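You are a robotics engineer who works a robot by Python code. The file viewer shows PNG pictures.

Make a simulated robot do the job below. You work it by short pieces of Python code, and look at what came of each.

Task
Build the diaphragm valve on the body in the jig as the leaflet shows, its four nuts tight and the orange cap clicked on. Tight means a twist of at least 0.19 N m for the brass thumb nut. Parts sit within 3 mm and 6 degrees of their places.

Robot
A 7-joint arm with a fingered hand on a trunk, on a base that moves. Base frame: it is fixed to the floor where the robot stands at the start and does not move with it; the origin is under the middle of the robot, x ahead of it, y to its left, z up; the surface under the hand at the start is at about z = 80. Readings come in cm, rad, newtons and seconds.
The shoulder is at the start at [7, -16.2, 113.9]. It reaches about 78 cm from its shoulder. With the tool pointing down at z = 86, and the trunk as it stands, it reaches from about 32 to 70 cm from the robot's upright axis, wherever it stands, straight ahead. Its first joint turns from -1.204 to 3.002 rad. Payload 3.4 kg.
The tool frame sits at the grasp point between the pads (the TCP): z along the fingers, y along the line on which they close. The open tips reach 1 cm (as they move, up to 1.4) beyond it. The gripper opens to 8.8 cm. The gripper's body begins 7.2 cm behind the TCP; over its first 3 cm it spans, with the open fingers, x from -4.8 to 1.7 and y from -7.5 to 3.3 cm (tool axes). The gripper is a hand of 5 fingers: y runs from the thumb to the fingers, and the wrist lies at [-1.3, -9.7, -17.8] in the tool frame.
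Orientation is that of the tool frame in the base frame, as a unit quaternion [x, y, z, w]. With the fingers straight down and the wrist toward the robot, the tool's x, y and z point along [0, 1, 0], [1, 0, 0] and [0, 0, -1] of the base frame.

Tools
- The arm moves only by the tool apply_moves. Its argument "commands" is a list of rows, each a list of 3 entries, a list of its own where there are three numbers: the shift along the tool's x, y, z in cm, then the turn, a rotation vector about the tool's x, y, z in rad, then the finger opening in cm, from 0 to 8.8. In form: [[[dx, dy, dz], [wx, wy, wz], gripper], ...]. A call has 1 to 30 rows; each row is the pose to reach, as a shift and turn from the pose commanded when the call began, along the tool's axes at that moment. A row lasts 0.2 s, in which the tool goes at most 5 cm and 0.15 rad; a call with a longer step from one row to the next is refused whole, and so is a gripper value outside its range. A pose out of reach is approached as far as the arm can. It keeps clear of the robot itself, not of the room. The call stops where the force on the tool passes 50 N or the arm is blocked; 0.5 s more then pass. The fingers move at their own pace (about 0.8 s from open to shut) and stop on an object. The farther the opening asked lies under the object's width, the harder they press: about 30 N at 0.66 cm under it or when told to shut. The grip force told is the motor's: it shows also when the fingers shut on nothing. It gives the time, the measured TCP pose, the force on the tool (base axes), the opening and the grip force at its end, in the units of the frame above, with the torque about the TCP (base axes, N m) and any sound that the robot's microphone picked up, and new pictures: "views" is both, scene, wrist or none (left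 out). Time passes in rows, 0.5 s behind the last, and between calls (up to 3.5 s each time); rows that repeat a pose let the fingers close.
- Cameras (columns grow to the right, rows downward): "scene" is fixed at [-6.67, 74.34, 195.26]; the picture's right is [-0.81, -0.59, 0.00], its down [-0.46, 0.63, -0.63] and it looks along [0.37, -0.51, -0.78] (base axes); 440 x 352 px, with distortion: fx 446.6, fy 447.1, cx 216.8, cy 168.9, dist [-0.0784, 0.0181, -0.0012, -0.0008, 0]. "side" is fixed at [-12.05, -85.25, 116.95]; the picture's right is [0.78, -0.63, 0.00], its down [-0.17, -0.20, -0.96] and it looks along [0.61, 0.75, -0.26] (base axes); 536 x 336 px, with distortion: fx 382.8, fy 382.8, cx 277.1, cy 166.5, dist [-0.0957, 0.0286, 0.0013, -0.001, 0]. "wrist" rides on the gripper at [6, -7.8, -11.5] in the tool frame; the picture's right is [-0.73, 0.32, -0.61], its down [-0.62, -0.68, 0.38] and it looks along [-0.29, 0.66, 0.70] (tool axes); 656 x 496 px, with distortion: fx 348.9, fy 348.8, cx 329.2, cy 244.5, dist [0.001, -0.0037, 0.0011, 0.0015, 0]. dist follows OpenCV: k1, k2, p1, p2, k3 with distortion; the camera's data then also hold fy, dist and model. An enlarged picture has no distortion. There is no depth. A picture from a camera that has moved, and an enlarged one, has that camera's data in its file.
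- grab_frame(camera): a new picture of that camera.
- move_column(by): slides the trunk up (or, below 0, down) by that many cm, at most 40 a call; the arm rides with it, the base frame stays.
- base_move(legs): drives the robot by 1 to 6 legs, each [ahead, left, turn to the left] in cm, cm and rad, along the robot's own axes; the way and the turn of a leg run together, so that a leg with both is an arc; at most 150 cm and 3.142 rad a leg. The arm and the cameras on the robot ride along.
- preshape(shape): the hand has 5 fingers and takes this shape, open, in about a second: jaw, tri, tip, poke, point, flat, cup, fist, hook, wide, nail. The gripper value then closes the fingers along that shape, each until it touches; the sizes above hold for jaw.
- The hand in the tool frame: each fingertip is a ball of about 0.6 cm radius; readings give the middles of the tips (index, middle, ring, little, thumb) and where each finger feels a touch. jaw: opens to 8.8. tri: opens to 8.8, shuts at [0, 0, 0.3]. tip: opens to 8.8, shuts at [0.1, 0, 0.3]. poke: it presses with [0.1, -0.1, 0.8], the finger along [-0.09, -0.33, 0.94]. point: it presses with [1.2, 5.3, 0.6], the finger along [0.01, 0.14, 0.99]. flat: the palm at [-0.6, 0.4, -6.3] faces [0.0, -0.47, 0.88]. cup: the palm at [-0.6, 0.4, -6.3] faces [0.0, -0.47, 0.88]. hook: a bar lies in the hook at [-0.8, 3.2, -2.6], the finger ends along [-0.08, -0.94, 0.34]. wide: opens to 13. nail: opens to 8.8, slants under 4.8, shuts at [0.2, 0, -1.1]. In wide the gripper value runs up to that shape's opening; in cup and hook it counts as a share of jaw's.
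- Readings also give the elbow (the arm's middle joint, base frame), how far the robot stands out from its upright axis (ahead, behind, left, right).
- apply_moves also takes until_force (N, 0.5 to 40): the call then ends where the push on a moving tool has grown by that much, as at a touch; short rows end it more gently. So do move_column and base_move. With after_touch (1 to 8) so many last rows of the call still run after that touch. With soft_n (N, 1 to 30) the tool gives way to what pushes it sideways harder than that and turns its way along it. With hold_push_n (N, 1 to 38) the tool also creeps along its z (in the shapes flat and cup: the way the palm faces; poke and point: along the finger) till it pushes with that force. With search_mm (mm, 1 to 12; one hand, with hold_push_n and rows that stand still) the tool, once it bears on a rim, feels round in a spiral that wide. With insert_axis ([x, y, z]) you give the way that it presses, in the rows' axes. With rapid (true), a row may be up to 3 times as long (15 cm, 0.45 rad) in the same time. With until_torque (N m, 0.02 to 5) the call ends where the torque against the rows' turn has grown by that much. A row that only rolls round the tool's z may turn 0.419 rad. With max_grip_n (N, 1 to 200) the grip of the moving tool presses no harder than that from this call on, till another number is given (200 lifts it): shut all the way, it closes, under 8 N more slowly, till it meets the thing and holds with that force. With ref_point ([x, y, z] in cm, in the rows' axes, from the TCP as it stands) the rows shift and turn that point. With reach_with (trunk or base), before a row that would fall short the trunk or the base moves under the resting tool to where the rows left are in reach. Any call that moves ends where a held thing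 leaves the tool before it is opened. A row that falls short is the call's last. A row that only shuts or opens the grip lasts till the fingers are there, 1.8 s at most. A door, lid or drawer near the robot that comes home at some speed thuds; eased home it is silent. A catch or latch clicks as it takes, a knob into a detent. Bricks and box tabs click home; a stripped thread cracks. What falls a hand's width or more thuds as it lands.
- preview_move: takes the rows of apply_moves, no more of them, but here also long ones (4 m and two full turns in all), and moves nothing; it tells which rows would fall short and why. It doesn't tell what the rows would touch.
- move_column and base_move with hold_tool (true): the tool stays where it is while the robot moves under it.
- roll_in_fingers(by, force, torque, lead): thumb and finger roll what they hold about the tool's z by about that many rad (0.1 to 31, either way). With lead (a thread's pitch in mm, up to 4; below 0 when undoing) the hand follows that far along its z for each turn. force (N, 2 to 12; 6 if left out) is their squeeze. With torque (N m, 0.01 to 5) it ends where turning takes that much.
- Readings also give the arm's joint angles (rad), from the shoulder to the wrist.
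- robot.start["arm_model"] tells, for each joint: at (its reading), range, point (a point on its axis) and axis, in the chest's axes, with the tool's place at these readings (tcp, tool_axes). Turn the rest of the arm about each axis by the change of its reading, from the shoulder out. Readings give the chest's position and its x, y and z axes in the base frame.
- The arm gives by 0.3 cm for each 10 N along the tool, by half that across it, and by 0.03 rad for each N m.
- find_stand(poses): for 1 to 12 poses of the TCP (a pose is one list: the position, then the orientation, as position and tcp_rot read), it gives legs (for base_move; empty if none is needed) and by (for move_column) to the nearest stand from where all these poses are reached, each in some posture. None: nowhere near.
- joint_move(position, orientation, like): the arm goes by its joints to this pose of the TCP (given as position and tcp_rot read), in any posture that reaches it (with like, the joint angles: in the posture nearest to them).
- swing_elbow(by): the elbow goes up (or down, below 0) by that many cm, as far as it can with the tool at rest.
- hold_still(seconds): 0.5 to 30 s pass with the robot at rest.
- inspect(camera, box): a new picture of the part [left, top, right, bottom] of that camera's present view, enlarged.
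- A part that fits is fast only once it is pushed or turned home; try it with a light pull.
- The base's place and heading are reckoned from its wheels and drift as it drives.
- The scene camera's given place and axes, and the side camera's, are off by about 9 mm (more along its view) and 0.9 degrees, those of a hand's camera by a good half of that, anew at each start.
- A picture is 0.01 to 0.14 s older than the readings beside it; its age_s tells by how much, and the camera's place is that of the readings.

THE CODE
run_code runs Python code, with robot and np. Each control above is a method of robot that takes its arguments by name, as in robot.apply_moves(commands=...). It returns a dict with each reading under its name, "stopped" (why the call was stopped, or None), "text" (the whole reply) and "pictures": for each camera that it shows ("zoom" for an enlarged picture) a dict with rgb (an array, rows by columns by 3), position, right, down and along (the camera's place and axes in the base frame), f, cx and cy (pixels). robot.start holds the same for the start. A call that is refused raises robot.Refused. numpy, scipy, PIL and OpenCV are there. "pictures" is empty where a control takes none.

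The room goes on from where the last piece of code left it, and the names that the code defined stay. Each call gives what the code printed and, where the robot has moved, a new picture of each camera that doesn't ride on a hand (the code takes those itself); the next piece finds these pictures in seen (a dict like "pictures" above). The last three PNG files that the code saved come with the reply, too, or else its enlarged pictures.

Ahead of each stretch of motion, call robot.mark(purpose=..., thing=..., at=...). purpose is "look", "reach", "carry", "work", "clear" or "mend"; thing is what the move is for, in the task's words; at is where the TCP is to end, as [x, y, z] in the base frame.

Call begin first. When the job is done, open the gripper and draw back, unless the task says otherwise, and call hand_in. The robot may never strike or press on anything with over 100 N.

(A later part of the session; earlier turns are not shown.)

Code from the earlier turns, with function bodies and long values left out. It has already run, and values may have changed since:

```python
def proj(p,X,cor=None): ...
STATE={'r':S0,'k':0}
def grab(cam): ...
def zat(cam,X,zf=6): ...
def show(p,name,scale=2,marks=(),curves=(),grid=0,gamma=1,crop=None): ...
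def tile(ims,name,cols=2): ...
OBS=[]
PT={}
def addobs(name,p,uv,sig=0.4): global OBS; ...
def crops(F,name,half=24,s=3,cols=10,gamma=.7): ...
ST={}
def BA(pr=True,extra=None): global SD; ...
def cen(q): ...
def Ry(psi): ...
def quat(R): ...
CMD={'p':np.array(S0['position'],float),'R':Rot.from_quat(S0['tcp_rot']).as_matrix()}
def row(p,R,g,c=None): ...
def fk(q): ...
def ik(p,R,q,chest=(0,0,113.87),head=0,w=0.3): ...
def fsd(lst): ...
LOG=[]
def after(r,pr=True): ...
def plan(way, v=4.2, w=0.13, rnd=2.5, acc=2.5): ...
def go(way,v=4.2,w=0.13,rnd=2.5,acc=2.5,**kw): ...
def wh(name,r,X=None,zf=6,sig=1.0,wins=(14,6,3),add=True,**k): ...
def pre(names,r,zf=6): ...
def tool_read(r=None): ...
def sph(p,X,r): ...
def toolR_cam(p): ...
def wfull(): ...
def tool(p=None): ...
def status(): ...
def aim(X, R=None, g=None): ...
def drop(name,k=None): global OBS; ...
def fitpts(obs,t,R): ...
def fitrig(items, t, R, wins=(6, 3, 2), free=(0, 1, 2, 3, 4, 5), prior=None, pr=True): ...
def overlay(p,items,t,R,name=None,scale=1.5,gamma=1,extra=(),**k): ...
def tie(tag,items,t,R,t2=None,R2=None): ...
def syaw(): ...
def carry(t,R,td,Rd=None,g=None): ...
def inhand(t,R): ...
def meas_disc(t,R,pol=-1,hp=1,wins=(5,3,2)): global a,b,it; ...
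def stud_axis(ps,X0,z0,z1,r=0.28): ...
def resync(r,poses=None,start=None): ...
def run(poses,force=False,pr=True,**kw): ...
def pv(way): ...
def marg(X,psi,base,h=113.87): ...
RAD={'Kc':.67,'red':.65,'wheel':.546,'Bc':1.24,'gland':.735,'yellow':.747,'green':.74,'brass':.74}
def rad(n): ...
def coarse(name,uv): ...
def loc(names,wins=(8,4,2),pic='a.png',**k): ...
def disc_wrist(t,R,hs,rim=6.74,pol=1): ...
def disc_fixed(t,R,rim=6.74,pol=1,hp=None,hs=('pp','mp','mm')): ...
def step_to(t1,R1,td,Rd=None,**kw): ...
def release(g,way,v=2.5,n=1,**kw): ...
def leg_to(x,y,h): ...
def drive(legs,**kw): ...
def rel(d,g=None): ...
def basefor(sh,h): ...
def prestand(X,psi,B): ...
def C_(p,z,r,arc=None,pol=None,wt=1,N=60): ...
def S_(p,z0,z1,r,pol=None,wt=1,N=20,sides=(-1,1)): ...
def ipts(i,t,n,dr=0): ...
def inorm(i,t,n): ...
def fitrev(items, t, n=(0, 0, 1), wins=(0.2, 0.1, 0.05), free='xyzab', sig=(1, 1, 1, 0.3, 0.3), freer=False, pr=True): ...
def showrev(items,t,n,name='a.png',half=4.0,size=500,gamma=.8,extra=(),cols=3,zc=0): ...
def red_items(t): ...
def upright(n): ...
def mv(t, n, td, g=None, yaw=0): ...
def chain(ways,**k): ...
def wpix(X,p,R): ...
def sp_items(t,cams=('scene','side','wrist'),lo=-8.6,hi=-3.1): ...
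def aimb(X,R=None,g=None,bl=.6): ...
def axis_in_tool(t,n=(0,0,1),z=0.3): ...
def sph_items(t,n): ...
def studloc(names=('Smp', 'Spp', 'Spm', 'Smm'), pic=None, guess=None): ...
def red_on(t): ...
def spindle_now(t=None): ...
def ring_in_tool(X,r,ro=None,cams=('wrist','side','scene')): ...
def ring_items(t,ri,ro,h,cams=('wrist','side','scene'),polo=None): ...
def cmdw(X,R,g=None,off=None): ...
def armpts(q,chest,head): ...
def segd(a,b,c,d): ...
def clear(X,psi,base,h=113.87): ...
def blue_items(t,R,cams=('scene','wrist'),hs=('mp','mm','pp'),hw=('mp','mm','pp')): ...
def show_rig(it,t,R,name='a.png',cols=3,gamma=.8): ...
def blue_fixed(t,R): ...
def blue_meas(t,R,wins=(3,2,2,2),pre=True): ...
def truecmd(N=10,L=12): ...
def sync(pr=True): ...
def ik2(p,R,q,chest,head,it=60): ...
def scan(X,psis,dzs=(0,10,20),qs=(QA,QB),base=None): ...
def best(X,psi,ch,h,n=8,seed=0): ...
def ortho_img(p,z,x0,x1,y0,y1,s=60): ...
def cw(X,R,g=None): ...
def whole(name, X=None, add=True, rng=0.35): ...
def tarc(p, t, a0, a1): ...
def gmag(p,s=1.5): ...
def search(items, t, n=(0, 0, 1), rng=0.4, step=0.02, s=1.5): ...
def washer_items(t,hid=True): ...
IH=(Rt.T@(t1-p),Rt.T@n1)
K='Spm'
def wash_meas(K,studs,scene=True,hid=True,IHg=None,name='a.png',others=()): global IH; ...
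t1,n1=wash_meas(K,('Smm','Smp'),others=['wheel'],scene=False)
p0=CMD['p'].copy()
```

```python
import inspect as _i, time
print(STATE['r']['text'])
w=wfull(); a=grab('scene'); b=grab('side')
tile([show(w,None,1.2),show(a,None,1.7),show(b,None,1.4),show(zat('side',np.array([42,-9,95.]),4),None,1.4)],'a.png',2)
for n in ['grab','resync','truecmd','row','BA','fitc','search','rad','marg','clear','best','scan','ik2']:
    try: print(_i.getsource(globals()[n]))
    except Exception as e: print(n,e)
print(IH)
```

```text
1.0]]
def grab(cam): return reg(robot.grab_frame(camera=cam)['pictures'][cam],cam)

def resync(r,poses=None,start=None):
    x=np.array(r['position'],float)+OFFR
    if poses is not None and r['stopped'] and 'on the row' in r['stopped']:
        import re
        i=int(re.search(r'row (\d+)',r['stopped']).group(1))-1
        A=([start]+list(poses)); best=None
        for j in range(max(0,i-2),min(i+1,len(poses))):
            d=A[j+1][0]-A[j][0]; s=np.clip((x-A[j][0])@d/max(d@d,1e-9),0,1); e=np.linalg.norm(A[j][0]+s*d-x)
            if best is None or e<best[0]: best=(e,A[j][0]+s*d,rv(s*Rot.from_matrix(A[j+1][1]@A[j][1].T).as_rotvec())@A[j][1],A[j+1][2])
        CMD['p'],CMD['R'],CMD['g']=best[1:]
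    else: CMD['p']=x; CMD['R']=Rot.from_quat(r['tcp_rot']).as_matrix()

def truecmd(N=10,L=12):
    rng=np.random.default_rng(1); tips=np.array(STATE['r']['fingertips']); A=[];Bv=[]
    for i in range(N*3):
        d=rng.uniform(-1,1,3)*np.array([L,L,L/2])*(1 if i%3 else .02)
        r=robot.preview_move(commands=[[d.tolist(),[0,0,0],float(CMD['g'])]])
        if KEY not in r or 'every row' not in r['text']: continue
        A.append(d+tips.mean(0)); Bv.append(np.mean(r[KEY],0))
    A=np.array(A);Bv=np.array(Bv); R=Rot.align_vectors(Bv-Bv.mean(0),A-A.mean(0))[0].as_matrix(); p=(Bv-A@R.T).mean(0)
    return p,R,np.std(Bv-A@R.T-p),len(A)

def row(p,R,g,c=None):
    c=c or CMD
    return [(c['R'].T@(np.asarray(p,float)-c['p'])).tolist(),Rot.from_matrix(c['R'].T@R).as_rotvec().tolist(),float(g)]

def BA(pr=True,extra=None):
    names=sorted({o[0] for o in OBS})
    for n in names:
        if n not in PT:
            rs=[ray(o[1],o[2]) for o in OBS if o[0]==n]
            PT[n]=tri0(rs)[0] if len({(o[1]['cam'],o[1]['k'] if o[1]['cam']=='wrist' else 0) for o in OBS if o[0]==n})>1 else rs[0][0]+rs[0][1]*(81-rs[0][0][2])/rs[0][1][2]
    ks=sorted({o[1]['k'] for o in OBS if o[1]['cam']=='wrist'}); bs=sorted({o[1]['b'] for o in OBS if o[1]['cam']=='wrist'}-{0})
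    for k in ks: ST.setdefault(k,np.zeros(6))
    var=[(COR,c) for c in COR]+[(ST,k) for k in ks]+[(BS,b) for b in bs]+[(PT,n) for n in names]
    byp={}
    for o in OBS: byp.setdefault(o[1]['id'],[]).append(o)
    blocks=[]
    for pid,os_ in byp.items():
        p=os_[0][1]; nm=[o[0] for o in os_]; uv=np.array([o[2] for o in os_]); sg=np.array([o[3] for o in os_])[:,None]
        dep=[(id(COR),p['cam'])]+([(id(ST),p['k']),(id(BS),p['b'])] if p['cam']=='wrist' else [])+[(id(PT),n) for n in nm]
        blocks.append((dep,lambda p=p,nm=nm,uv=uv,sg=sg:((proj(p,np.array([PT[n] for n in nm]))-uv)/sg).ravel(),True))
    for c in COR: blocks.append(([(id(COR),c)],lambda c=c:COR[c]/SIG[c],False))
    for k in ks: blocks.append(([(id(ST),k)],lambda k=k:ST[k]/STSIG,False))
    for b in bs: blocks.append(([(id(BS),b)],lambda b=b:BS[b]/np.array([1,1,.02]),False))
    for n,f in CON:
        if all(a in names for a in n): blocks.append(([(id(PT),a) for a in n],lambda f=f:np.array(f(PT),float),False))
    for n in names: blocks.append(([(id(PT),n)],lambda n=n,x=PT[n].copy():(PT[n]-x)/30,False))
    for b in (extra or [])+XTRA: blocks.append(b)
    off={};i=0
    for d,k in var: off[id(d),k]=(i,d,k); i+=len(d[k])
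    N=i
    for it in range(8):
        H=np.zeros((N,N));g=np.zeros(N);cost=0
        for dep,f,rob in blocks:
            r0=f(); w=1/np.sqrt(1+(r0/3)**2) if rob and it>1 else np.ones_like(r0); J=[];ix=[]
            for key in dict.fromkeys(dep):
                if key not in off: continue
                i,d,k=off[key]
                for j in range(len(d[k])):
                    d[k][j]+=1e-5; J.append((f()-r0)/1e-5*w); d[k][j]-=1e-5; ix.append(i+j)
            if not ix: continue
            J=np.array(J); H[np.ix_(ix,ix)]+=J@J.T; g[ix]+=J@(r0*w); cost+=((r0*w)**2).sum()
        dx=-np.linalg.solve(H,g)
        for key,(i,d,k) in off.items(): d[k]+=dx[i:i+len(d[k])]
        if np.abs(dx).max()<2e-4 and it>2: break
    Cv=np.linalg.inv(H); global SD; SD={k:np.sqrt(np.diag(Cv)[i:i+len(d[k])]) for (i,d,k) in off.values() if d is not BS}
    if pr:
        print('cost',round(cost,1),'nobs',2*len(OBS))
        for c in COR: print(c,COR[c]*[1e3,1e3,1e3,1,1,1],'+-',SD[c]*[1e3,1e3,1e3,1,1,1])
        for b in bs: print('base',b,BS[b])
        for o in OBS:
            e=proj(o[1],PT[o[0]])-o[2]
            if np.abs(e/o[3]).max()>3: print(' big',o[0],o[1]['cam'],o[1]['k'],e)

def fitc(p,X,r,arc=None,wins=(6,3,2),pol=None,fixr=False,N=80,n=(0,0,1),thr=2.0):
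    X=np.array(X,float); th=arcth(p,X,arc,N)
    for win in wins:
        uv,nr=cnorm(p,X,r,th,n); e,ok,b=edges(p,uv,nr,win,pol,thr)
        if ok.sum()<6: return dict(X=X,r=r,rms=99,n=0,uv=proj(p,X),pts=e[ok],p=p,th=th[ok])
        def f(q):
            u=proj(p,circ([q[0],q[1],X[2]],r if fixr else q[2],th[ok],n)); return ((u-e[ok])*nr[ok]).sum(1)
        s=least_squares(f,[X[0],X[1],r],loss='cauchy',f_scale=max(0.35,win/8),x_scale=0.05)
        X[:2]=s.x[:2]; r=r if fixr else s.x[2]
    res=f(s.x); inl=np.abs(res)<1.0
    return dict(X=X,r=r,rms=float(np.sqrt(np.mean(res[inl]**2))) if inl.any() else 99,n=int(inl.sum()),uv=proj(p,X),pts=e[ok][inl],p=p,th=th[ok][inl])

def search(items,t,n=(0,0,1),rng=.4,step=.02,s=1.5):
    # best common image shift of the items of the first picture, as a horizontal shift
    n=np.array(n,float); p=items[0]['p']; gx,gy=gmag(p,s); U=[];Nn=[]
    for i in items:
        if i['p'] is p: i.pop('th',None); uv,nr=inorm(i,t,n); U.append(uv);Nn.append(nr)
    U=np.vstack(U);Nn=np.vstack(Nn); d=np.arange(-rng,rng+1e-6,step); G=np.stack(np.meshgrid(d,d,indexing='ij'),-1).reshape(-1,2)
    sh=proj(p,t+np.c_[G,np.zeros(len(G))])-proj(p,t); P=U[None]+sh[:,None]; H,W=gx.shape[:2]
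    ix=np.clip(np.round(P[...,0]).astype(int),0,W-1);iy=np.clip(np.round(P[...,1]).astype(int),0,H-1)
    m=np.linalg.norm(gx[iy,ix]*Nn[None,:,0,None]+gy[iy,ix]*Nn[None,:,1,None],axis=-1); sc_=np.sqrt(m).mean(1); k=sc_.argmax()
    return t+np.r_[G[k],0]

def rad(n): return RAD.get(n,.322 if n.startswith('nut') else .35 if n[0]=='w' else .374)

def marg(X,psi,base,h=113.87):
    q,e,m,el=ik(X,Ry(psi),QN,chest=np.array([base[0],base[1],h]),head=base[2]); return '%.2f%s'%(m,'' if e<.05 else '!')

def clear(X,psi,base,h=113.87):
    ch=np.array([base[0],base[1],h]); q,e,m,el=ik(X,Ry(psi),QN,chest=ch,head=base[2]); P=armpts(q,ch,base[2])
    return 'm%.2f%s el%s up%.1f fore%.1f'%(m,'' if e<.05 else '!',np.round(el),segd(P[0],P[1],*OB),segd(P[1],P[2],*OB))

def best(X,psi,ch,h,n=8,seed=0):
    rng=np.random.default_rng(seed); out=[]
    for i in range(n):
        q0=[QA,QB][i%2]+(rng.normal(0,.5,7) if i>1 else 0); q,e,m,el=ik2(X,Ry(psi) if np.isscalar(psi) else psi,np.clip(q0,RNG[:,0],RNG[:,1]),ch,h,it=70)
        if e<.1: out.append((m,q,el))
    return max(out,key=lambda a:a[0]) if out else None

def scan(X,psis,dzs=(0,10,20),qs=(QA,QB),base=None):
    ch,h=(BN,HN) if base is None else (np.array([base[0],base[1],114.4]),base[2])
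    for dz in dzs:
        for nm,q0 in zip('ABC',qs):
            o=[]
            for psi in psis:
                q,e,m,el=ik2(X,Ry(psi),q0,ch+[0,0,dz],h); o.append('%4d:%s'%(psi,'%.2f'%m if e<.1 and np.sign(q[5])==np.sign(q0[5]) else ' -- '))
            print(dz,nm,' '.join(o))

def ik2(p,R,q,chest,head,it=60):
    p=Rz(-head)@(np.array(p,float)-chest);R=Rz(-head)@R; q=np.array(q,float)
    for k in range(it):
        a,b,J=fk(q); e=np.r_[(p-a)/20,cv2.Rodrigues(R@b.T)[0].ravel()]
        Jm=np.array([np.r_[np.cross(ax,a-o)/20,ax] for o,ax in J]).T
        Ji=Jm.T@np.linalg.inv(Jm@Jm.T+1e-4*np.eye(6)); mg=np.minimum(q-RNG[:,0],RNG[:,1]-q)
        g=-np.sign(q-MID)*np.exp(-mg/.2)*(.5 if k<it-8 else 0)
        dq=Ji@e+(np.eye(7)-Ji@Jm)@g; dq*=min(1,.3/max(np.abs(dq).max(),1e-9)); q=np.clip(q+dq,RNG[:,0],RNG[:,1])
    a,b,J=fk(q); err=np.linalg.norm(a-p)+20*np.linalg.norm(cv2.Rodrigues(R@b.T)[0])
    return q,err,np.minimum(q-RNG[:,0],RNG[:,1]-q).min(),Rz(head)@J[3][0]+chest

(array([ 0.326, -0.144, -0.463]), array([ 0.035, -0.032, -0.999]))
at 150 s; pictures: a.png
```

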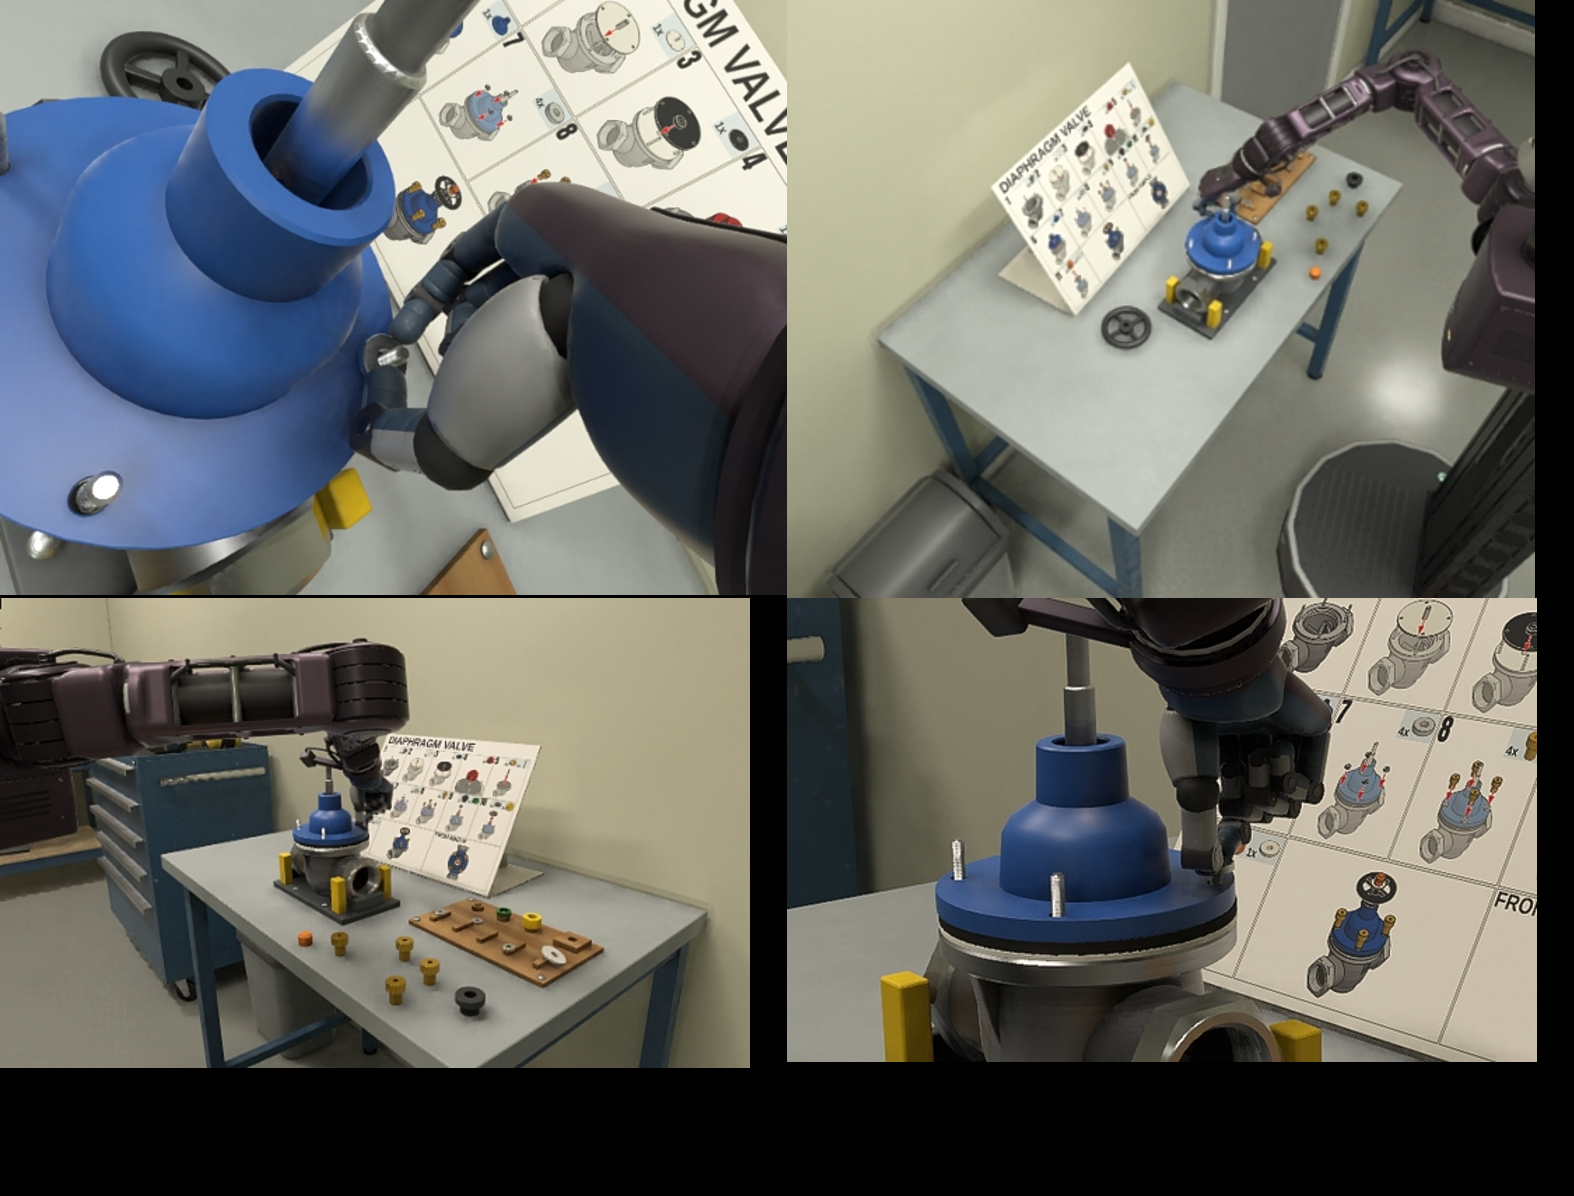

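```python
print(STATE['r']['text'][:1500])
for k,p,R,r in LOG[-14:]:
    print(k,np.round(p,2),r.get('position'),r.get('stopped'),r.get('grip_width'),r.get('grasp_force'),r.get('wrist_force'),r.get('shape'),r.get('fingertips'))
W=PT['w2']
for psi in (-50,-65,-80):
    R=Ry(psi); print(psi,pv([cw([44,-10.6,97],Ry(35)),cw([47,-20,97],Ry(10)),cw([49,-30,90],Ry(-40)),cw(W+[0,0,2],R),cw(W+[0,0,-.8],R)]))
```

```text
time: 150.3
position: [43.81, -11.09, 93.16]
tcp_rot: [0.464, 0.886, 0.002, -0.002]
wrist_force: [-0.4, -1.4, 0.4]
moment: [0.01, 0.01, -0.02]
grip_width: 0.95
grasp_force: 4.8
shape: nail
fingertips: [[0.2, 1.02, -1.11], [-0.71, -0.22, -4.79], [-2.03, -0.53, -5.4], [-2.97, -0.45, -5.85], [0.23, -1.39, -1.07]]
touch: [[0.01, 0.62, -0.44], -, -, -, [0.14, -1.02, -0.45]]
joint angles: [1.7, 0.983, -1.892, 1.815, -1.967, 0.806, -2.429]
elbow: [22.69, -39.04, 116.61]
joints allow a turn about the tool's z of: [1.92, -0.175]
trunk travel left (down, up): [-63.5, 30.5]
robot x, y, heading: [-14.66, -8.24, 0.289]
stands out: [59.1, 26.1, 26.1, 47.7]
chest position: [-14.2, -8.13, 115.14]
chest axes: [[0.9582, 0.2862, -0.0007], [-0.2862, 0.9582, 0.0022], [0.0012, -0.0019, 1.0]]
56 [ 39.37  -6.71 104.74] [39.5, -6.79, 104.7] None 3.04 13.8 [-1.0, 0.3, -4.7] tri [[0.79, 2.23, 0.31], [-0.66, 2.11, 0.42], [-2.17, -0.41, -5.51], [-3.13, -0.44, -5.96], [-0.09, -2.37, 0.2]]
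57 [ 39.16  -6.69 102.05] [39.33, -6.77, 102.04] None 3.04 14.6 [-0.2, -0.1, -6.6] tri [[0.79, 2.23, 0.31], [-0.66, 2.11, 0.42], [-2.17, -0.41, -5.51], [-3.13, -0.44, -5.96], [-0.09, -2.37, 0.2]]
58 [ 39.01  -6.61 101.76] [39.09, -6.58, 101.67] None 3.04 13.9 [0.1, -0.4, -6.3] tri [[0.79, 2.23, 0.31], [-0.66, 2.11, 0.42], [-2.17, -0.41, -5.51], [-3.13, -0.44, -5.96], [-0.09, -2.37, 0.2]]
59 [39.07 -6.61 99.03] [39.02, -6.63, 98.88] stopped in row 11: the force on the tool changed by as much as was asked; the commanded pose now lies on the row's line, as far along as the tool got 3.04 14.3 [-0.7, 0.2, -3.2] tri [[0.79, 2.23, 0.31], [-0.78, 2.05, 0.3], [-2.17, -0.41, -5.51], [-3.13, -0.44, -5.96], [-0.09, -2.37, 0.2]]
60 [ 39.07  -6.59 106.78] [39.16, -6.68, 106.93] None 4.51 0.1 [0.2, -0.4, 0.1] tri [[0.7, 2.79, 0.31], [-0.66, 2.99, 0.27], [-2.15, -0.64, -4.74], [-2.98, -0.71, -5.29], [-0.01, -2.9, 0.33]]
61 [ 39.1   -6.63 106.77] [39.15, -6.69, 106.9] None 8.38 0.2 [-0.2, 0.6, -0.7] nail [[-0.03, 4.6, 0.33], [-0.78, -0.28, -3.77], [-2.15, -0.64, -4.74], [-2.98, -0.71, -5.29], [0.01, -4.95, 0.23]]
62 [ 44.89 -36.26  83.44] [44.85, -36.32, 83.35] None 2.75 0.1 [0.0, -0.5, -0.2] nail [[0.14, 2.01, -0.93], [-0.71, -0.3, -4.03], [-2.15, -0.64, -4.74], [-3.13, -0.67, -5.2], [0.16, -2.04, -1.2]]
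63 [ 44.84 -36.19  80.56] [44.83, -36.16, 80.41] stopped in row 10: the force on the tool changed by as much as was asked; the commanded pose now lies on the row's line, as far along as the tool got 2.88 0.1 [-0.9, 0.6, 0.1] nail [[0.09, 1.99, -1.02], [-0.71, -0.3, -4.03], [-2.15, -0.64, -4.74], [-3.13, -0.67, -5.2], [0.16, -2.04, -1.2]]
64 [ 44.99 -36.38  80.55] [44.89, -36.25, 80.4] None 2.88 0.1 [0.2, 1.3, 3.1] nail [[0.08, 1.95, -1.15], [-0.71, -0.3, -4.03], [-2.15, -0.64, -4.74], [-3.13, -0.67, -5.2], [0.16, -2.04, -1.2]]
65 [ 45.05 -36.55  80.34] [44.95, -36.42, 80.19] None 1.47 4.8 [1.4, 0.4, 2.9] nail [[0.26, 1.23, -1.07], [-0.69, -0.27, -4.19], [-2.07, -0.48, -4.74], [-2.97, -0.72, -5.3], [0.18, -1.42, -1.19]]
66 [ 44.87 -36.4   82.81] [44.9, -36.42, 82.83] None 1.0 4.7 [1.1, 0.2, -0.8] nail [[0.2, 1.02, -1.11], [-0.71, -0.22, -4.79], [-2.03, -0.53, -5.4], [-2.97, -0.45, -5.85], [0.23, -1.39, -1.07]]
67 [ 43.7  -11.15  95.69] [43.64, -11.24, 95.95] None 0.98 5.0 [-0.8, -0.8, 0.3] nail [[0.2, 1.02, -1.11], [-0.71, -0.22, -4.79], [-2.03, -0.53, -5.4], [-2.97, -0.45, -5.85], [0.23, -1.39, -1.07]]
68 [ 43.73 -11.19  94.4 ] [43.77, -11.33, 94.36] None 0.98 5.0 [-0.3, -0.9, 0.8] nail [[0.2, 1.02, -1.11], [-0.71, -0.22, -4.79], [-2.03, -0.53, -5.4], [-2.97, -0.45, -5.85], [0.23, -1.39, -1.07]]
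69 [ 43.7  -11.08  93.  ] [43.81, -11.09, 93.16] None 0.95 4.8 [-0.4, -1.4, 0.4] nail [[0.2, 1.02, -1.11], [-0.71, -0.22, -4.79], [-2.03, -0.53, -5.4], [-2.97, -0.45, -5.85], [0.23, -1.39, -1.07]]
-50 ok
-65 ok
-80 ok
at 150 s; pictures: scene, side
```

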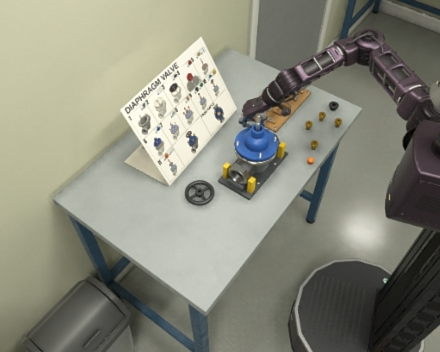

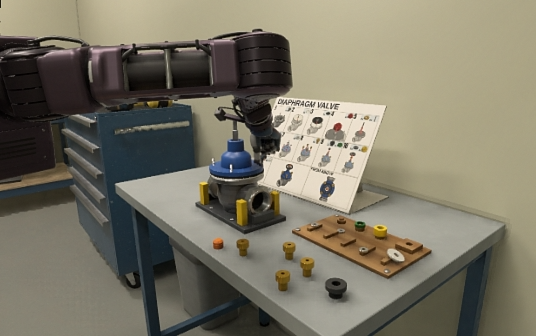

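```python
W=PT['w2'].copy(); R2=Ry(-65); G=W-R2[:,0]*.15; G[2]=83.2
robot.mark(purpose='clear',thing='first washer on its stud',at=[44.1,-10.7,96.3])
p0=CMD['p'].copy()
release(2.8,[(p0+[0,0,3.0],CMD['R'],2.8)],v=2.0)
robot.mark(purpose='reach',thing='second steel washer',at=np.round(G,1).tolist())
go([cw([45,-14,97.3],Ry(28)),cw([47.3,-21,96.5],Ry(-2)),cw([49.3,-31,89.5],Ry(-50)),cw(G,R2)],rnd=3)
w=wfull(); a=zat('side',PT['Spm']-[0,0,1.5],6); b=zat('scene',PT['Spm']-[0,0,1.5],6)
tile([show(w,None,1.2,marks=[proj(w,PT[n]) for n in ['w1','w2','w4','green','yellow']]),show(a,None,1.45),show(b,None,1.6)],'a.png',2)
```

```text
t 152.1 stop None pos [43.67, -11.23, 96.19] dcmd [-0.019 -0.153  0.19 ] drot(mrad) [ 3.7 -0.3  0.3] F [-0.1, -0.5, 0.2] M [0.01, -0.01, 0.0] g 2.71 0.0
  q [1.759, 0.997, -1.864, 1.829, -1.894, 0.866, -2.471] tips [[0.15, 1.98, -0.95], [-0.72, -0.29, -4.03], [-2.15, -0.57, -4.7], [-3.08, -0.65, -5.23], [0.2, -2.11, -1.04]] {"joints allow a turn about the tool's z of": [1.92, -0.175]}
t 155.7 stop None pos [48.94, -32.83, 83.31] dcmd [-0.07   0.113  0.11 ] drot(mrad) [ 0.4 -2.   0.3] F [0.6, 0.3, -0.1] M [-0.02, 0.01, 0.0] g 2.71 0.1
  q [1.599, 0.888, -2.119, 1.326, -2.059, 1.314, -1.065] tips [[0.15, 1.98, -0.95], [-0.72, -0.29, -4.03], [-2.12, -0.57, -4.61], [-3.08, -0.65, -5.23], [0.2, -2.11, -1.04]] {"joints allow a turn about the tool's z of": [0.698, -1.222]}
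at 156 s; pictures: scene, side, a.png
```

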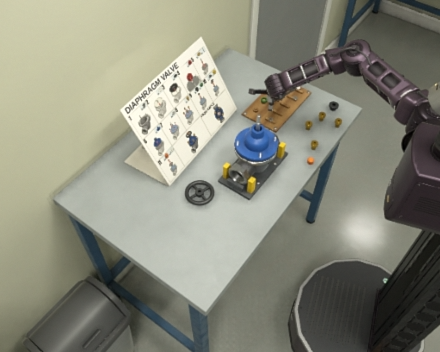

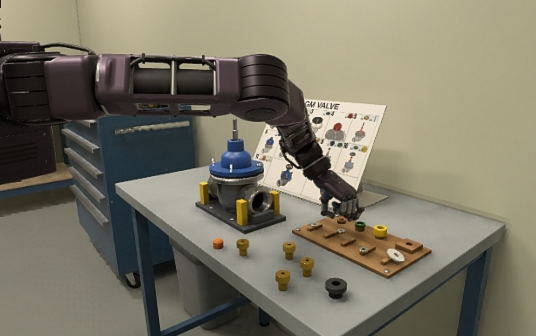

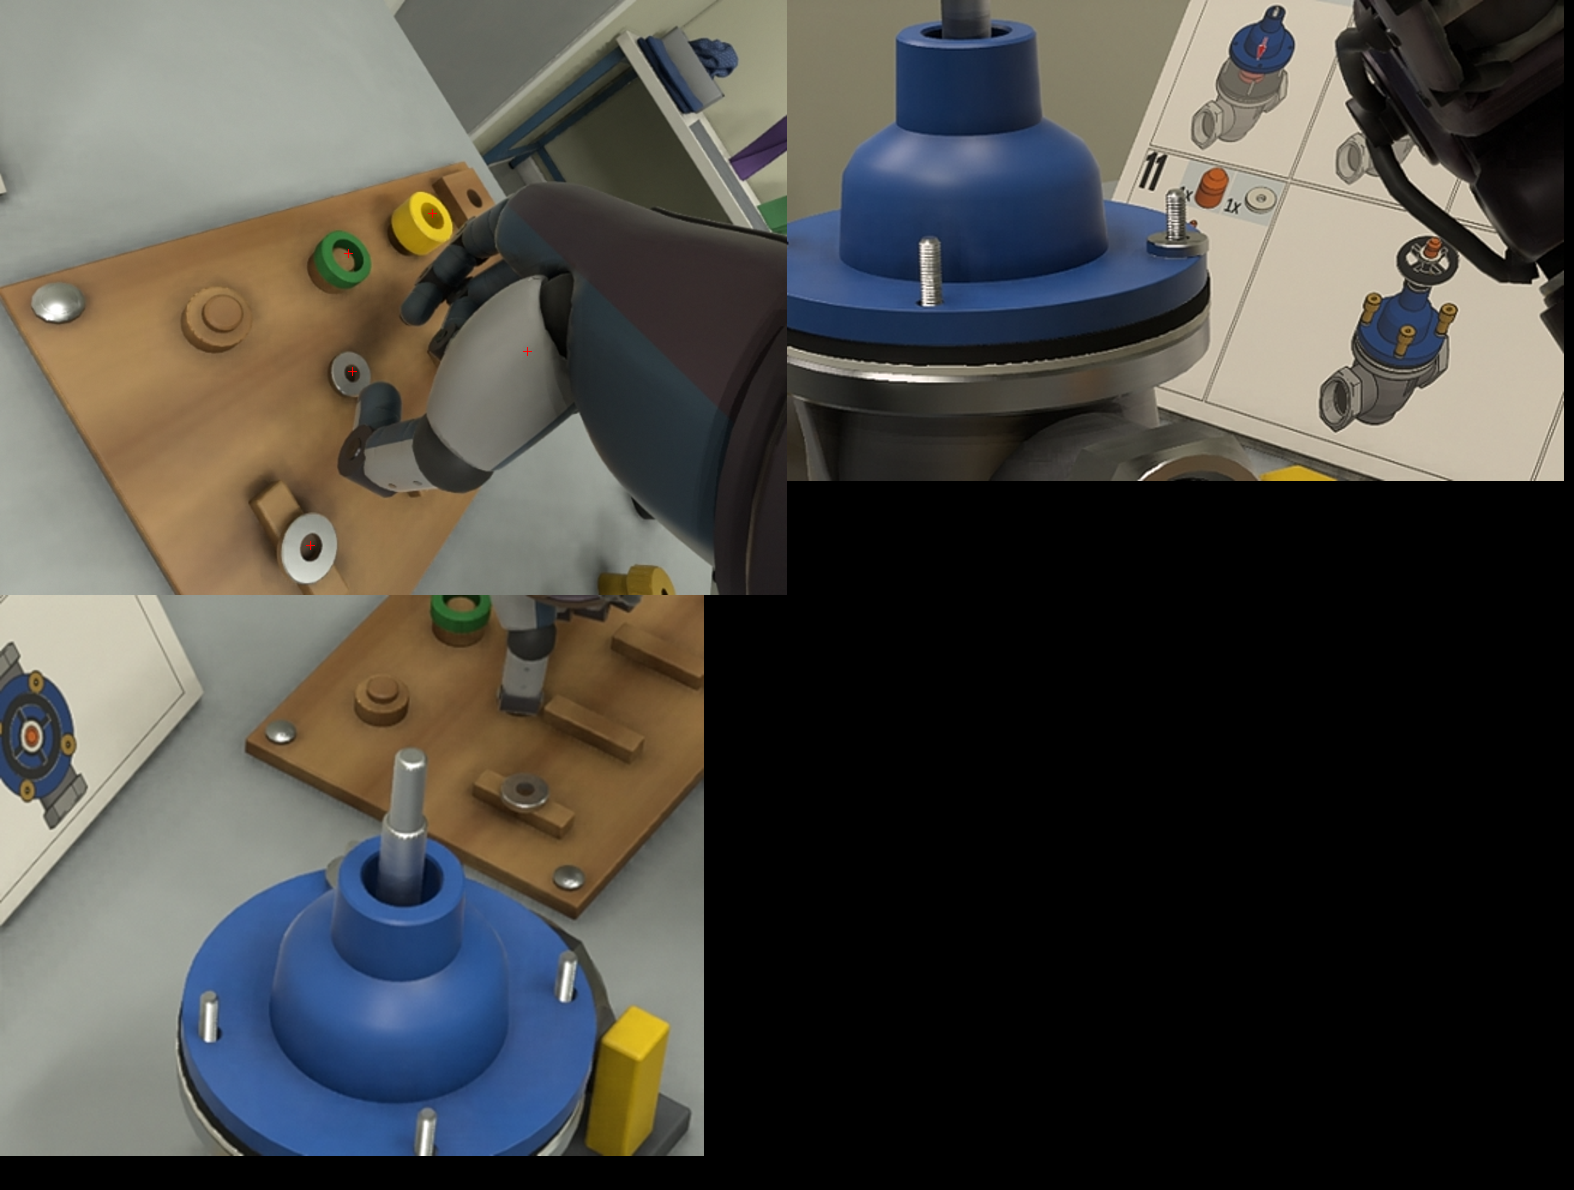

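```python
F=[whole('w1'),whole('w2')]
for n in ['green','yellow']:
    f=wh(n,rad(n),pol=None,wins=(12,6,3,2),add=False); F.append(f)
crops(F,'a.png',half=30,s=5,cols=4)
print(RAD)
```

```text
w1 X=[ 46.288 -27.387  81.834] r=0.356 rms=0.13 n=80 d [-0.056  0.021  0.   ]
w2 X=[ 49.572 -32.355  81.033] r=0.356 rms=0.10 n=80 d [-0.069  0.043  0.   ]
green X=[ 53.677 -34.348  82.233] r=0.745 rms=0.14 n=80 d [-0.088  0.061  0.   ]
yellow X=[ 53.687 -39.822  82.985] r=0.754 rms=0.09 n=80 d [-0.084  0.094  0.   ]
{'Kc': 0.67, 'red': 0.65, 'wheel': 0.546, 'Bc': 1.24, 'gland': 0.735, 'yellow': 0.747, 'green': 0.74, 'brass': 0.74, 'Spp': 0.2, 'Smp': 0.2, 'Smm': 0.2, 'Spm': 0.2, 'redon': 0.655}
at 156 s; pictures: a.png
```

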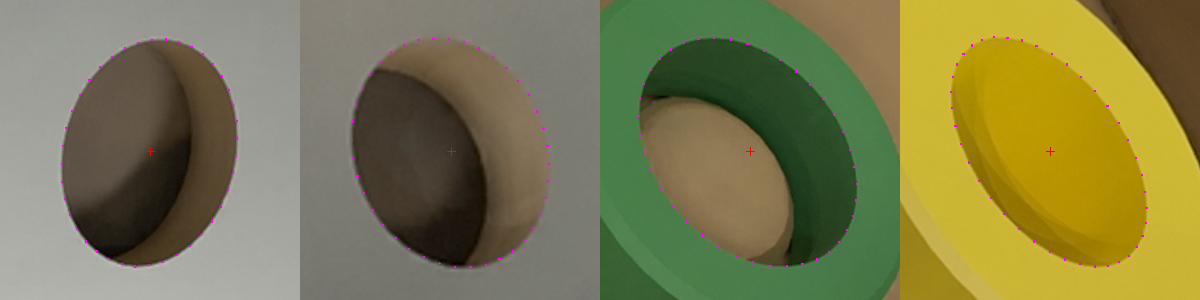

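```python
for n,f in zip(['green','yellow'],F[2:]): addobs(n,f['p'],f['uv'],1.)
BA(False); print(ST[STATE['k']]); p,Rt=status()
W=PT['w2'].copy(); G=W-R2[:,0]*.17+R2[:,1]*.03; G[2]=80.0
c=aim(G,R2); print(c[0],CMD['p'])
robot.mark(purpose='reach',thing='second steel washer',at=np.round(G+[0,0,.25],1).tolist())
mid=(c[0]+[0,0,2.0],c[1],c[2])
r=run(chain([([mid],dict(v=.6,acc=1.5)),([c],dict(v=.3,acc=1))]),until_force=3)
status()
w=zat('wrist',W,3); show(w,'a.png',1.2,marks=[proj(w,W)]);
```

```text
[-0.    -0.    -0.     0.034  0.003  0.05 ]
true [ 49.428 -32.322  83.216] true-cmd [-0.084  0.146  0.016] rot [ 0.7 -0.3 -1. ] true-read [-0.013  0.034 -0.094]
[ 49.069 -33.101  79.984] [ 49.01  -32.943  83.2  ]
t 158.4 stop stopped in row 10: the force on the tool changed by as much as was asked; the commanded pose now lies on the row's line, as far along as the tool got pos [49.03, -33.12, 80.4] dcmd [-0.039 -0.019 -0.15 ] drot(mrad) [ 3.1 -1.9  1.1] F [0.9, -0.5, 0.7] M [-0.02, 0.0, 0.04] g 2.75 0.0
  q [1.524, 0.857, -2.119, 1.257, -2.073, 1.251, -1.051] tips [[0.09, 1.98, -1.08], [-0.72, -0.29, -4.03], [-2.12, -0.57, -4.61], [-3.08, -0.65, -5.23], [0.2, -2.11, -1.04]] {'touch': [[0.4, 1.73, -0.45], None, None, None, None], "joints allow a turn about the tool's z of": [0.698, -1.222], 'stopped in row 10': "the force on the tool changed by as much as was asked; the commanded pose now lies on the row's line, as far along as the tool got"}
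true [ 49.557 -32.607  80.464] true-cmd [-0.016  0.018 -0.086] rot [ 2.6 -1.   1.6] true-read [0.023 0.038 0.064]
at 158 s; pictures: scene, side, a.png
```

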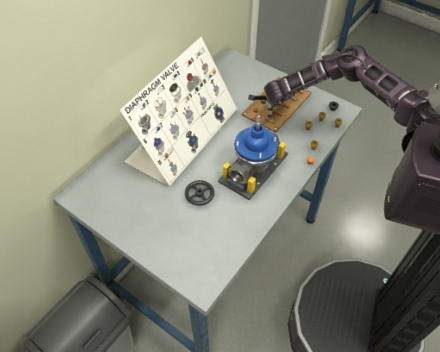

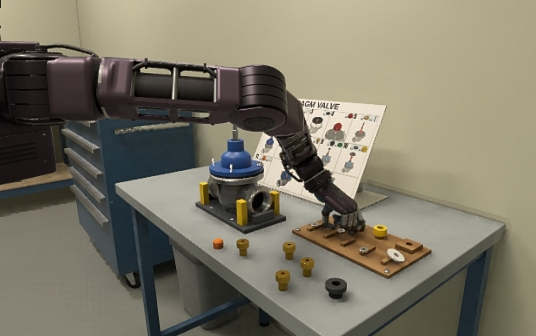

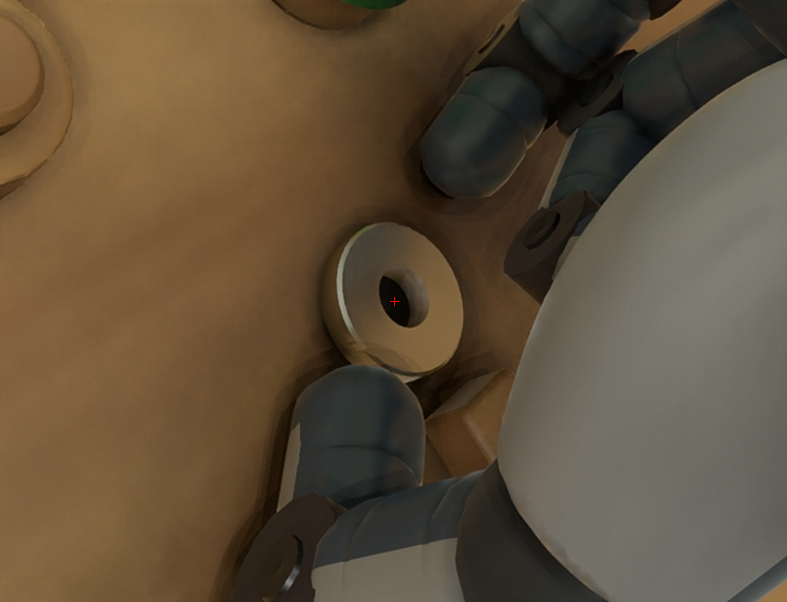

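```python
f=whole('w2'); BA(False); p,Rt=status(); print('washer in tool',Rt.T@(PT['w2']-p))
for k,p_,R_,r in LOG[-10:]: print(k,r['time'],r.get('touch'),r.get('fingertips'))
```

```text
w2 X=[ 49.594 -32.545  81.034] r=0.356 rms=0.51 n=59 d [-0.035 -0.165  0.   ]
true [ 49.56  -32.515  80.409] true-cmd [-0.017  0.101 -0.141] rot [ 2.9 -1.1  1.6] true-read [0.021 0.121 0.009]
washer in tool [ 0.099 -0.097 -0.644]
63 139.9 [[0.44, 1.66, -0.33], None, None, None, None] [[0.09, 1.99, -1.02], [-0.71, -0.3, -4.03], [-2.15, -0.64, -4.74], [-3.13, -0.67, -5.2], [0.16, -2.04, -1.2]]
64 140.7 [[0.46, 1.76, -0.42], None, None, None, None] [[0.08, 1.95, -1.15], [-0.71, -0.3, -4.03], [-2.15, -0.64, -4.74], [-3.13, -0.67, -5.2], [0.16, -2.04, -1.2]]
65 142.1 [[0.21, 0.79, -0.84], None, None, None, [0.4, -0.89, -0.87]] [[0.26, 1.23, -1.07], [-0.69, -0.27, -4.19], [-2.07, -0.48, -4.74], [-2.97, -0.72, -5.3], [0.18, -1.42, -1.19]]
66 143.3 [[0.13, 0.75, -0.5], None, None, None, [0.09, -0.97, -0.53]] [[0.2, 1.02, -1.11], [-0.71, -0.22, -4.79], [-2.03, -0.53, -5.4], [-2.97, -0.45, -5.85], [0.23, -1.39, -1.07]]
67 147.0 [[-0.03, 0.75, -0.43], None, None, None, [0.13, -0.94, -0.54]] [[0.2, 1.02, -1.11], [-0.71, -0.22, -4.79], [-2.03, -0.53, -5.4], [-2.97, -0.45, -5.85], [0.23, -1.39, -1.07]]
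68 148.5 [[0.12, 0.72, -0.49], None, None, None, [0.09, -0.98, -0.47]] [[0.2, 1.02, -1.11], [-0.71, -0.22, -4.79], [-2.03, -0.53, -5.4], [-2.97, -0.45, -5.85], [0.23, -1.39, -1.07]]
69 150.3 [[0.01, 0.62, -0.44], None, None, None, [0.14, -1.02, -0.45]] [[0.2, 1.02, -1.11], [-0.71, -0.22, -4.79], [-2.03, -0.53, -5.4], [-2.97, -0.45, -5.85], [0.23, -1.39, -1.07]]
70 152.1 None [[0.15, 1.98, -0.95], [-0.72, -0.29, -4.03], [-2.15, -0.57, -4.7], [-3.08, -0.65, -5.23], [0.2, -2.11, -1.04]]
71 155.7 None [[0.15, 1.98, -0.95], [-0.72, -0.29, -4.03], [-2.12, -0.57, -4.61], [-3.08, -0.65, -5.23], [0.2, -2.11, -1.04]]
72 158.4 [[0.4, 1.73, -0.45], None, None, None, None] [[0.09, 1.98, -1.08], [-0.72, -0.29, -4.03], [-2.12, -0.57, -4.61], [-3.08, -0.65, -5.23], [0.2, -2.11, -1.04]]
at 158 s; pictures: 973_zoom.png
```

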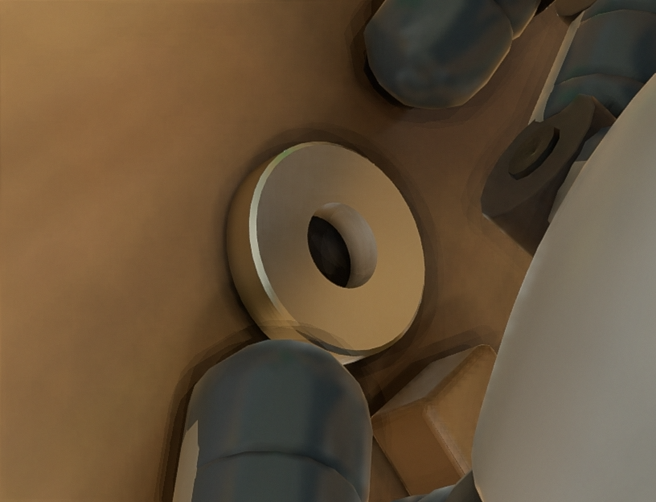

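```python
robot.mark(purpose='reach',thing='second steel washer',at=[49.5,-32.5,80.2])
c=(CMD['p'].copy(),CMD['R'],2.8)
r=run([c]*2,hold_push_n=3)
c=(CMD['p'].copy(),CMD['R'],0.)
r=run([c]*2,hold_push_n=3,max_grip_n=5)
robot.mark(purpose='carry',thing='second steel washer',at=[35.2,-10.9,95.6])
p0=CMD['p'].copy()
r=run([(p0+[0,0,z],CMD['R'],0.) for z in (.5,1.2,2.0,2.6)])
sync()
p,Rt=status(); w=zat('wrist',p,4); tile([show(w,None,1.1),show(zat('side',p,6),None,1.4)],'a.png',2)
```

```text
t 159.2 stop None pos [49.11, -33.02, 80.37] dcmd [-0.1   0.13 -0.15] drot(mrad) [0. 0. 0.] F [-0.9, 0.0, 1.8] M [-0.04, -0.03, -0.01] g 2.81 0.0
  q [1.522, 0.857, -2.117, 1.258, -2.075, 1.251, -1.049] tips [[0.26, 1.93, -1.11], [-0.72, -0.29, -4.03], [-2.12, -0.57, -4.61], [-3.08, -0.65, -5.23], [0.2, -2.11, -1.04]] {'mean force': [-0.03, -0.1, 1.04], 'touch': [[0.52, 1.71, -0.56], None, None, None, None], "joints allow a turn about the tool's z of": [0.698, -1.222]}
t 161.0 stop None pos [49.06, -33.07, 80.39] dcmd [-0.1   0.13 -0.15] drot(mrad) [0. 0. 0.] F [0.1, -0.4, 2.7] M [0.01, 0.0, 0.03] g 1.21 5.2
  q [1.522, 0.859, -2.119, 1.26, -2.075, 1.251, -1.047] tips [[0.32, 1.03, -1.07], [-0.7, -0.34, -4.59], [-2.05, -0.57, -5.16], [-3.09, -0.62, -5.64], [0.14, -1.53, -1.18]] {'mean force': [-0.24, -0.94, 2.34], 'touch': [[0.12, 0.7, -0.59], None, None, None, [0.09, -0.98, -0.7]], "joints allow a turn about the tool's z of": [0.698, -1.222]}
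t 162.2 stop None pos [49.17, -32.94, 82.88] dcmd [ 0.01  0.26 -0.26] drot(mrad) [0. 0. 0.] F [0.2, -0.2, 0.2] M [0.03, -0.04, 0.01] g 1.12 4.8
  q [1.58, 0.883, -2.108, 1.306, -2.066, 1.304, -1.072] tips [[0.32, 0.98, -1.0], [-0.73, -0.21, -4.78], [-2.13, -0.55, -5.36], [-3.04, -0.62, -5.82], [0.19, -1.39, -1.11]] {'touch': [[-0.1, 0.64, -0.58], None, None, None, [-0.13, -1.05, -0.54]], "joints allow a turn about the tool's z of": [0.698, -1.222]}
sync [-0.114  0.177 -0.358] [-1.9  3.4 -0.8] 0.014 17
true [ 49.564 -32.461  82.781] true-cmd [ 0.011  0.077 -0.   ] rot [ 1.1 -2.8 -0. ] true-read [-0.112 -0.007 -0.099]
at 162 s; pictures: scene, side, a.png
```

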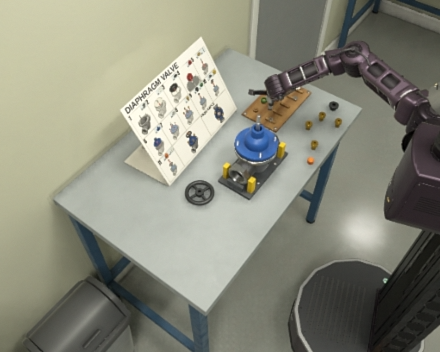

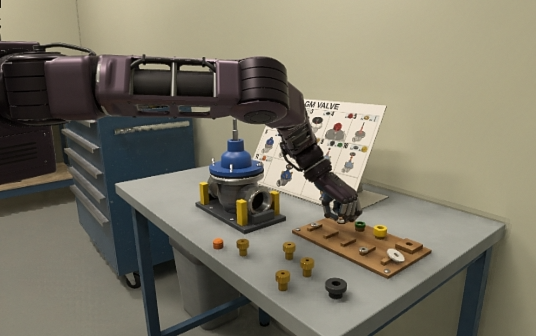

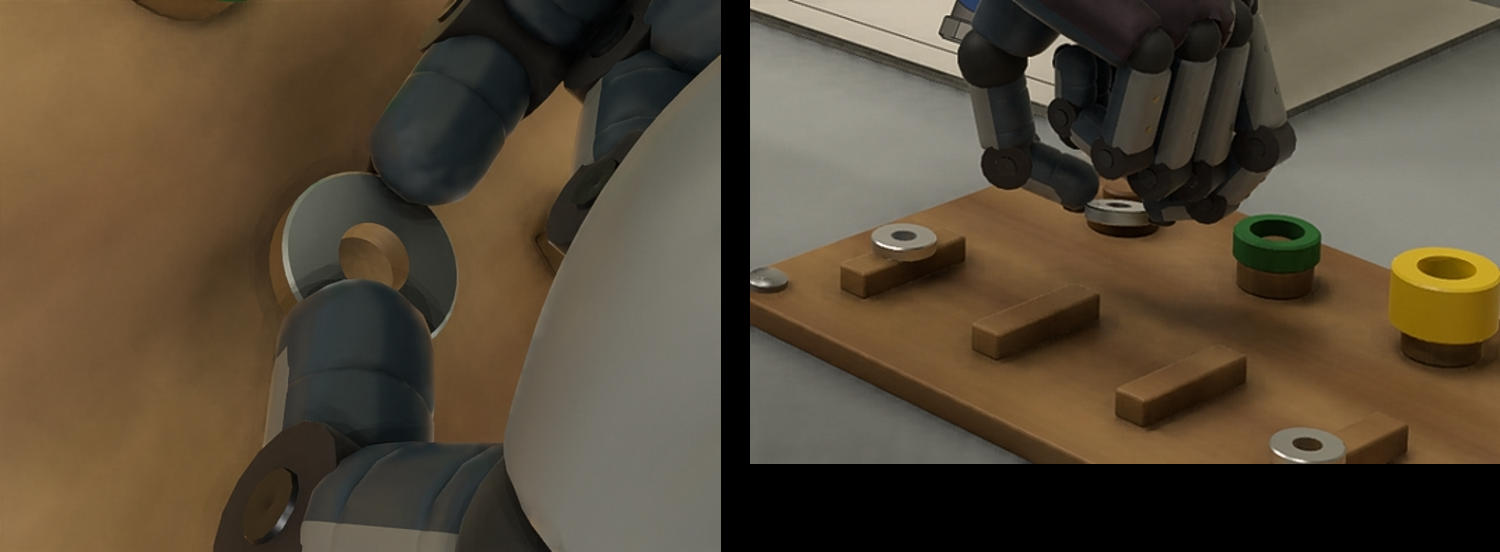

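```python
F=[whole('w1')]
for n in ['green','yellow']:
    f=wh(n,rad(n),pol=None,wins=(8,4,2),add=True); F.append(f)
BA(False); p,Rt=status()
t=p+Rt@np.array([0.05,-.2,-.55]); n=np.array([0,0,1.])
it=washer_items(t); t=search(it,t,n,rng=.4); t,n=fitrev(it,t,n,wins=(.06,.03,.025),sig=(1,1,.1,.1,.1))
s=zat('side',t,6); it2=it+[C_(s,0,.357,None,None,wt=1.5,N=24)]
t,n=fitrev(it2,t,n,wins=(.1,.05,.025),sig=(1,1,.3,.2,.2))
showrev(it2,t,n,'a.png',half=1.8,size=600); print(Rt.T@(t-p),Rt.T@n)
```

```text
w1 X=[ 46.297 -27.422  81.854] r=0.356 rms=0.46 n=68 d [-0.014 -0.022  0.   ]
green X=[ 53.733 -34.437  82.251] r=0.750 rms=0.12 n=80 d [ 0.003 -0.043  0.   ]
yellow X=[ 53.735 -39.95   83.003] r=0.760 rms=0.09 n=80 d [-0.004 -0.05   0.   ]
true [ 49.567 -32.447  82.759] true-cmd [ 0.013  0.089 -0.023] rot [ 1.1 -2.8  0.2] true-read [-0.111  0.005 -0.121]
rev [ 49.684 -32.371  83.321] tilt deg [ 1.6 -0.6] wrc7/60:0.31 wrc35/59:0.10 wrc25/25:0.06 
rev [ 49.69  -32.359  83.339] tilt deg [ 2.01 -1.22] wrc8/60:0.51 wrc34/59:0.09 wrc25/25:0.07 sic12/24:0.94 
[ 0.15  -0.028 -0.58 ] [ 0.024  0.033 -0.999]
at 162 s; pictures: a.png
```

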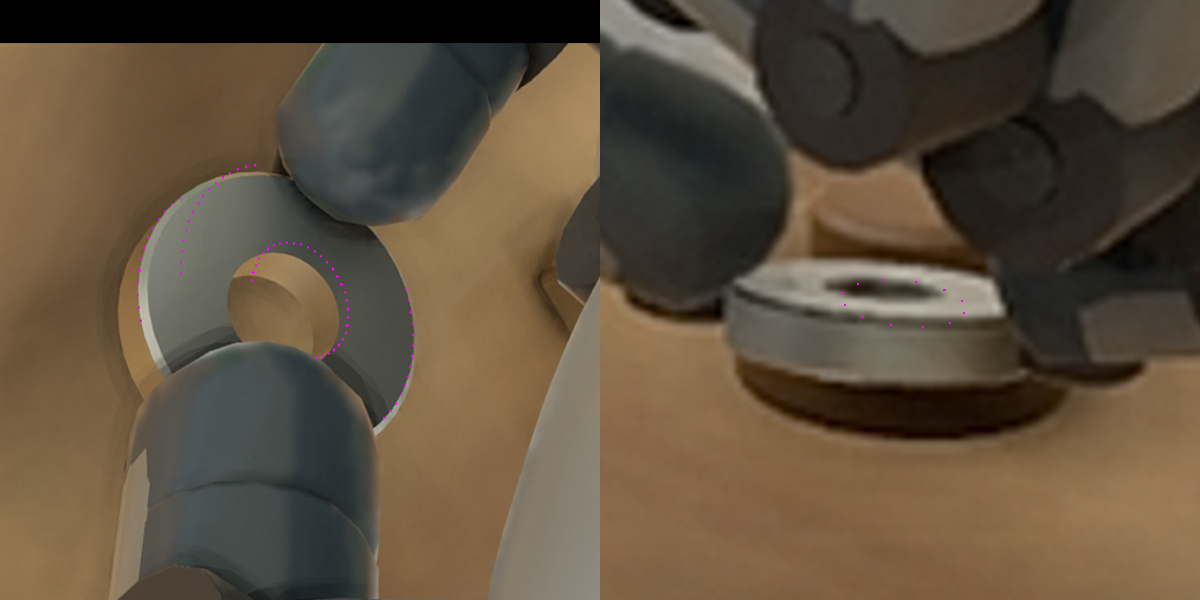

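```python
OBS[:]=[o for o in OBS if not(o[0]=='w2' and o[1]['cam']=='wrist' and o[1]['k']==72)]
BA(False); p,Rt=status()
def wfit(t,n,cams=('side',),rng=.3,wins=(.06,.03,.02),arcs=((-20,230),(-25,45),(140,205),(-35,25))):
    w=zat('wrist',t,6)
    it=[C_(w,0,.357,[tarc(w,t,*arcs[0])],None,N=60),C_(w,0,.858,[tarc(w,t,*arcs[1]),tarc(w,t,*arcs[2])],None,N=60),C_(w,-.40,.89,[tarc(w,t,*arcs[3])],None,wt=.7,N=25)]
    return it
t=p+Rt@np.array([0.05,-.15,-.58]); n=np.array([.16,.05,.98]); n/=np.linalg.norm(n)
w=zat('wrist',t,6); s=zat('side',t,6)
show(w,'a.png',1.6,grid=50); show(s,'b.png',2,grid=25,crop=(200,110,340,220));
print(proj(w,t),proj(s,t))
```

```text
true [ 49.58  -32.442  82.749] true-cmd [ 0.028  0.101 -0.033] rot [ 1.1 -2.8  0.2] true-read [-0.095  0.016 -0.131]
[327.901 250.776] [265.733 164.559]
at 162 s; pictures: a.png, b.png
```

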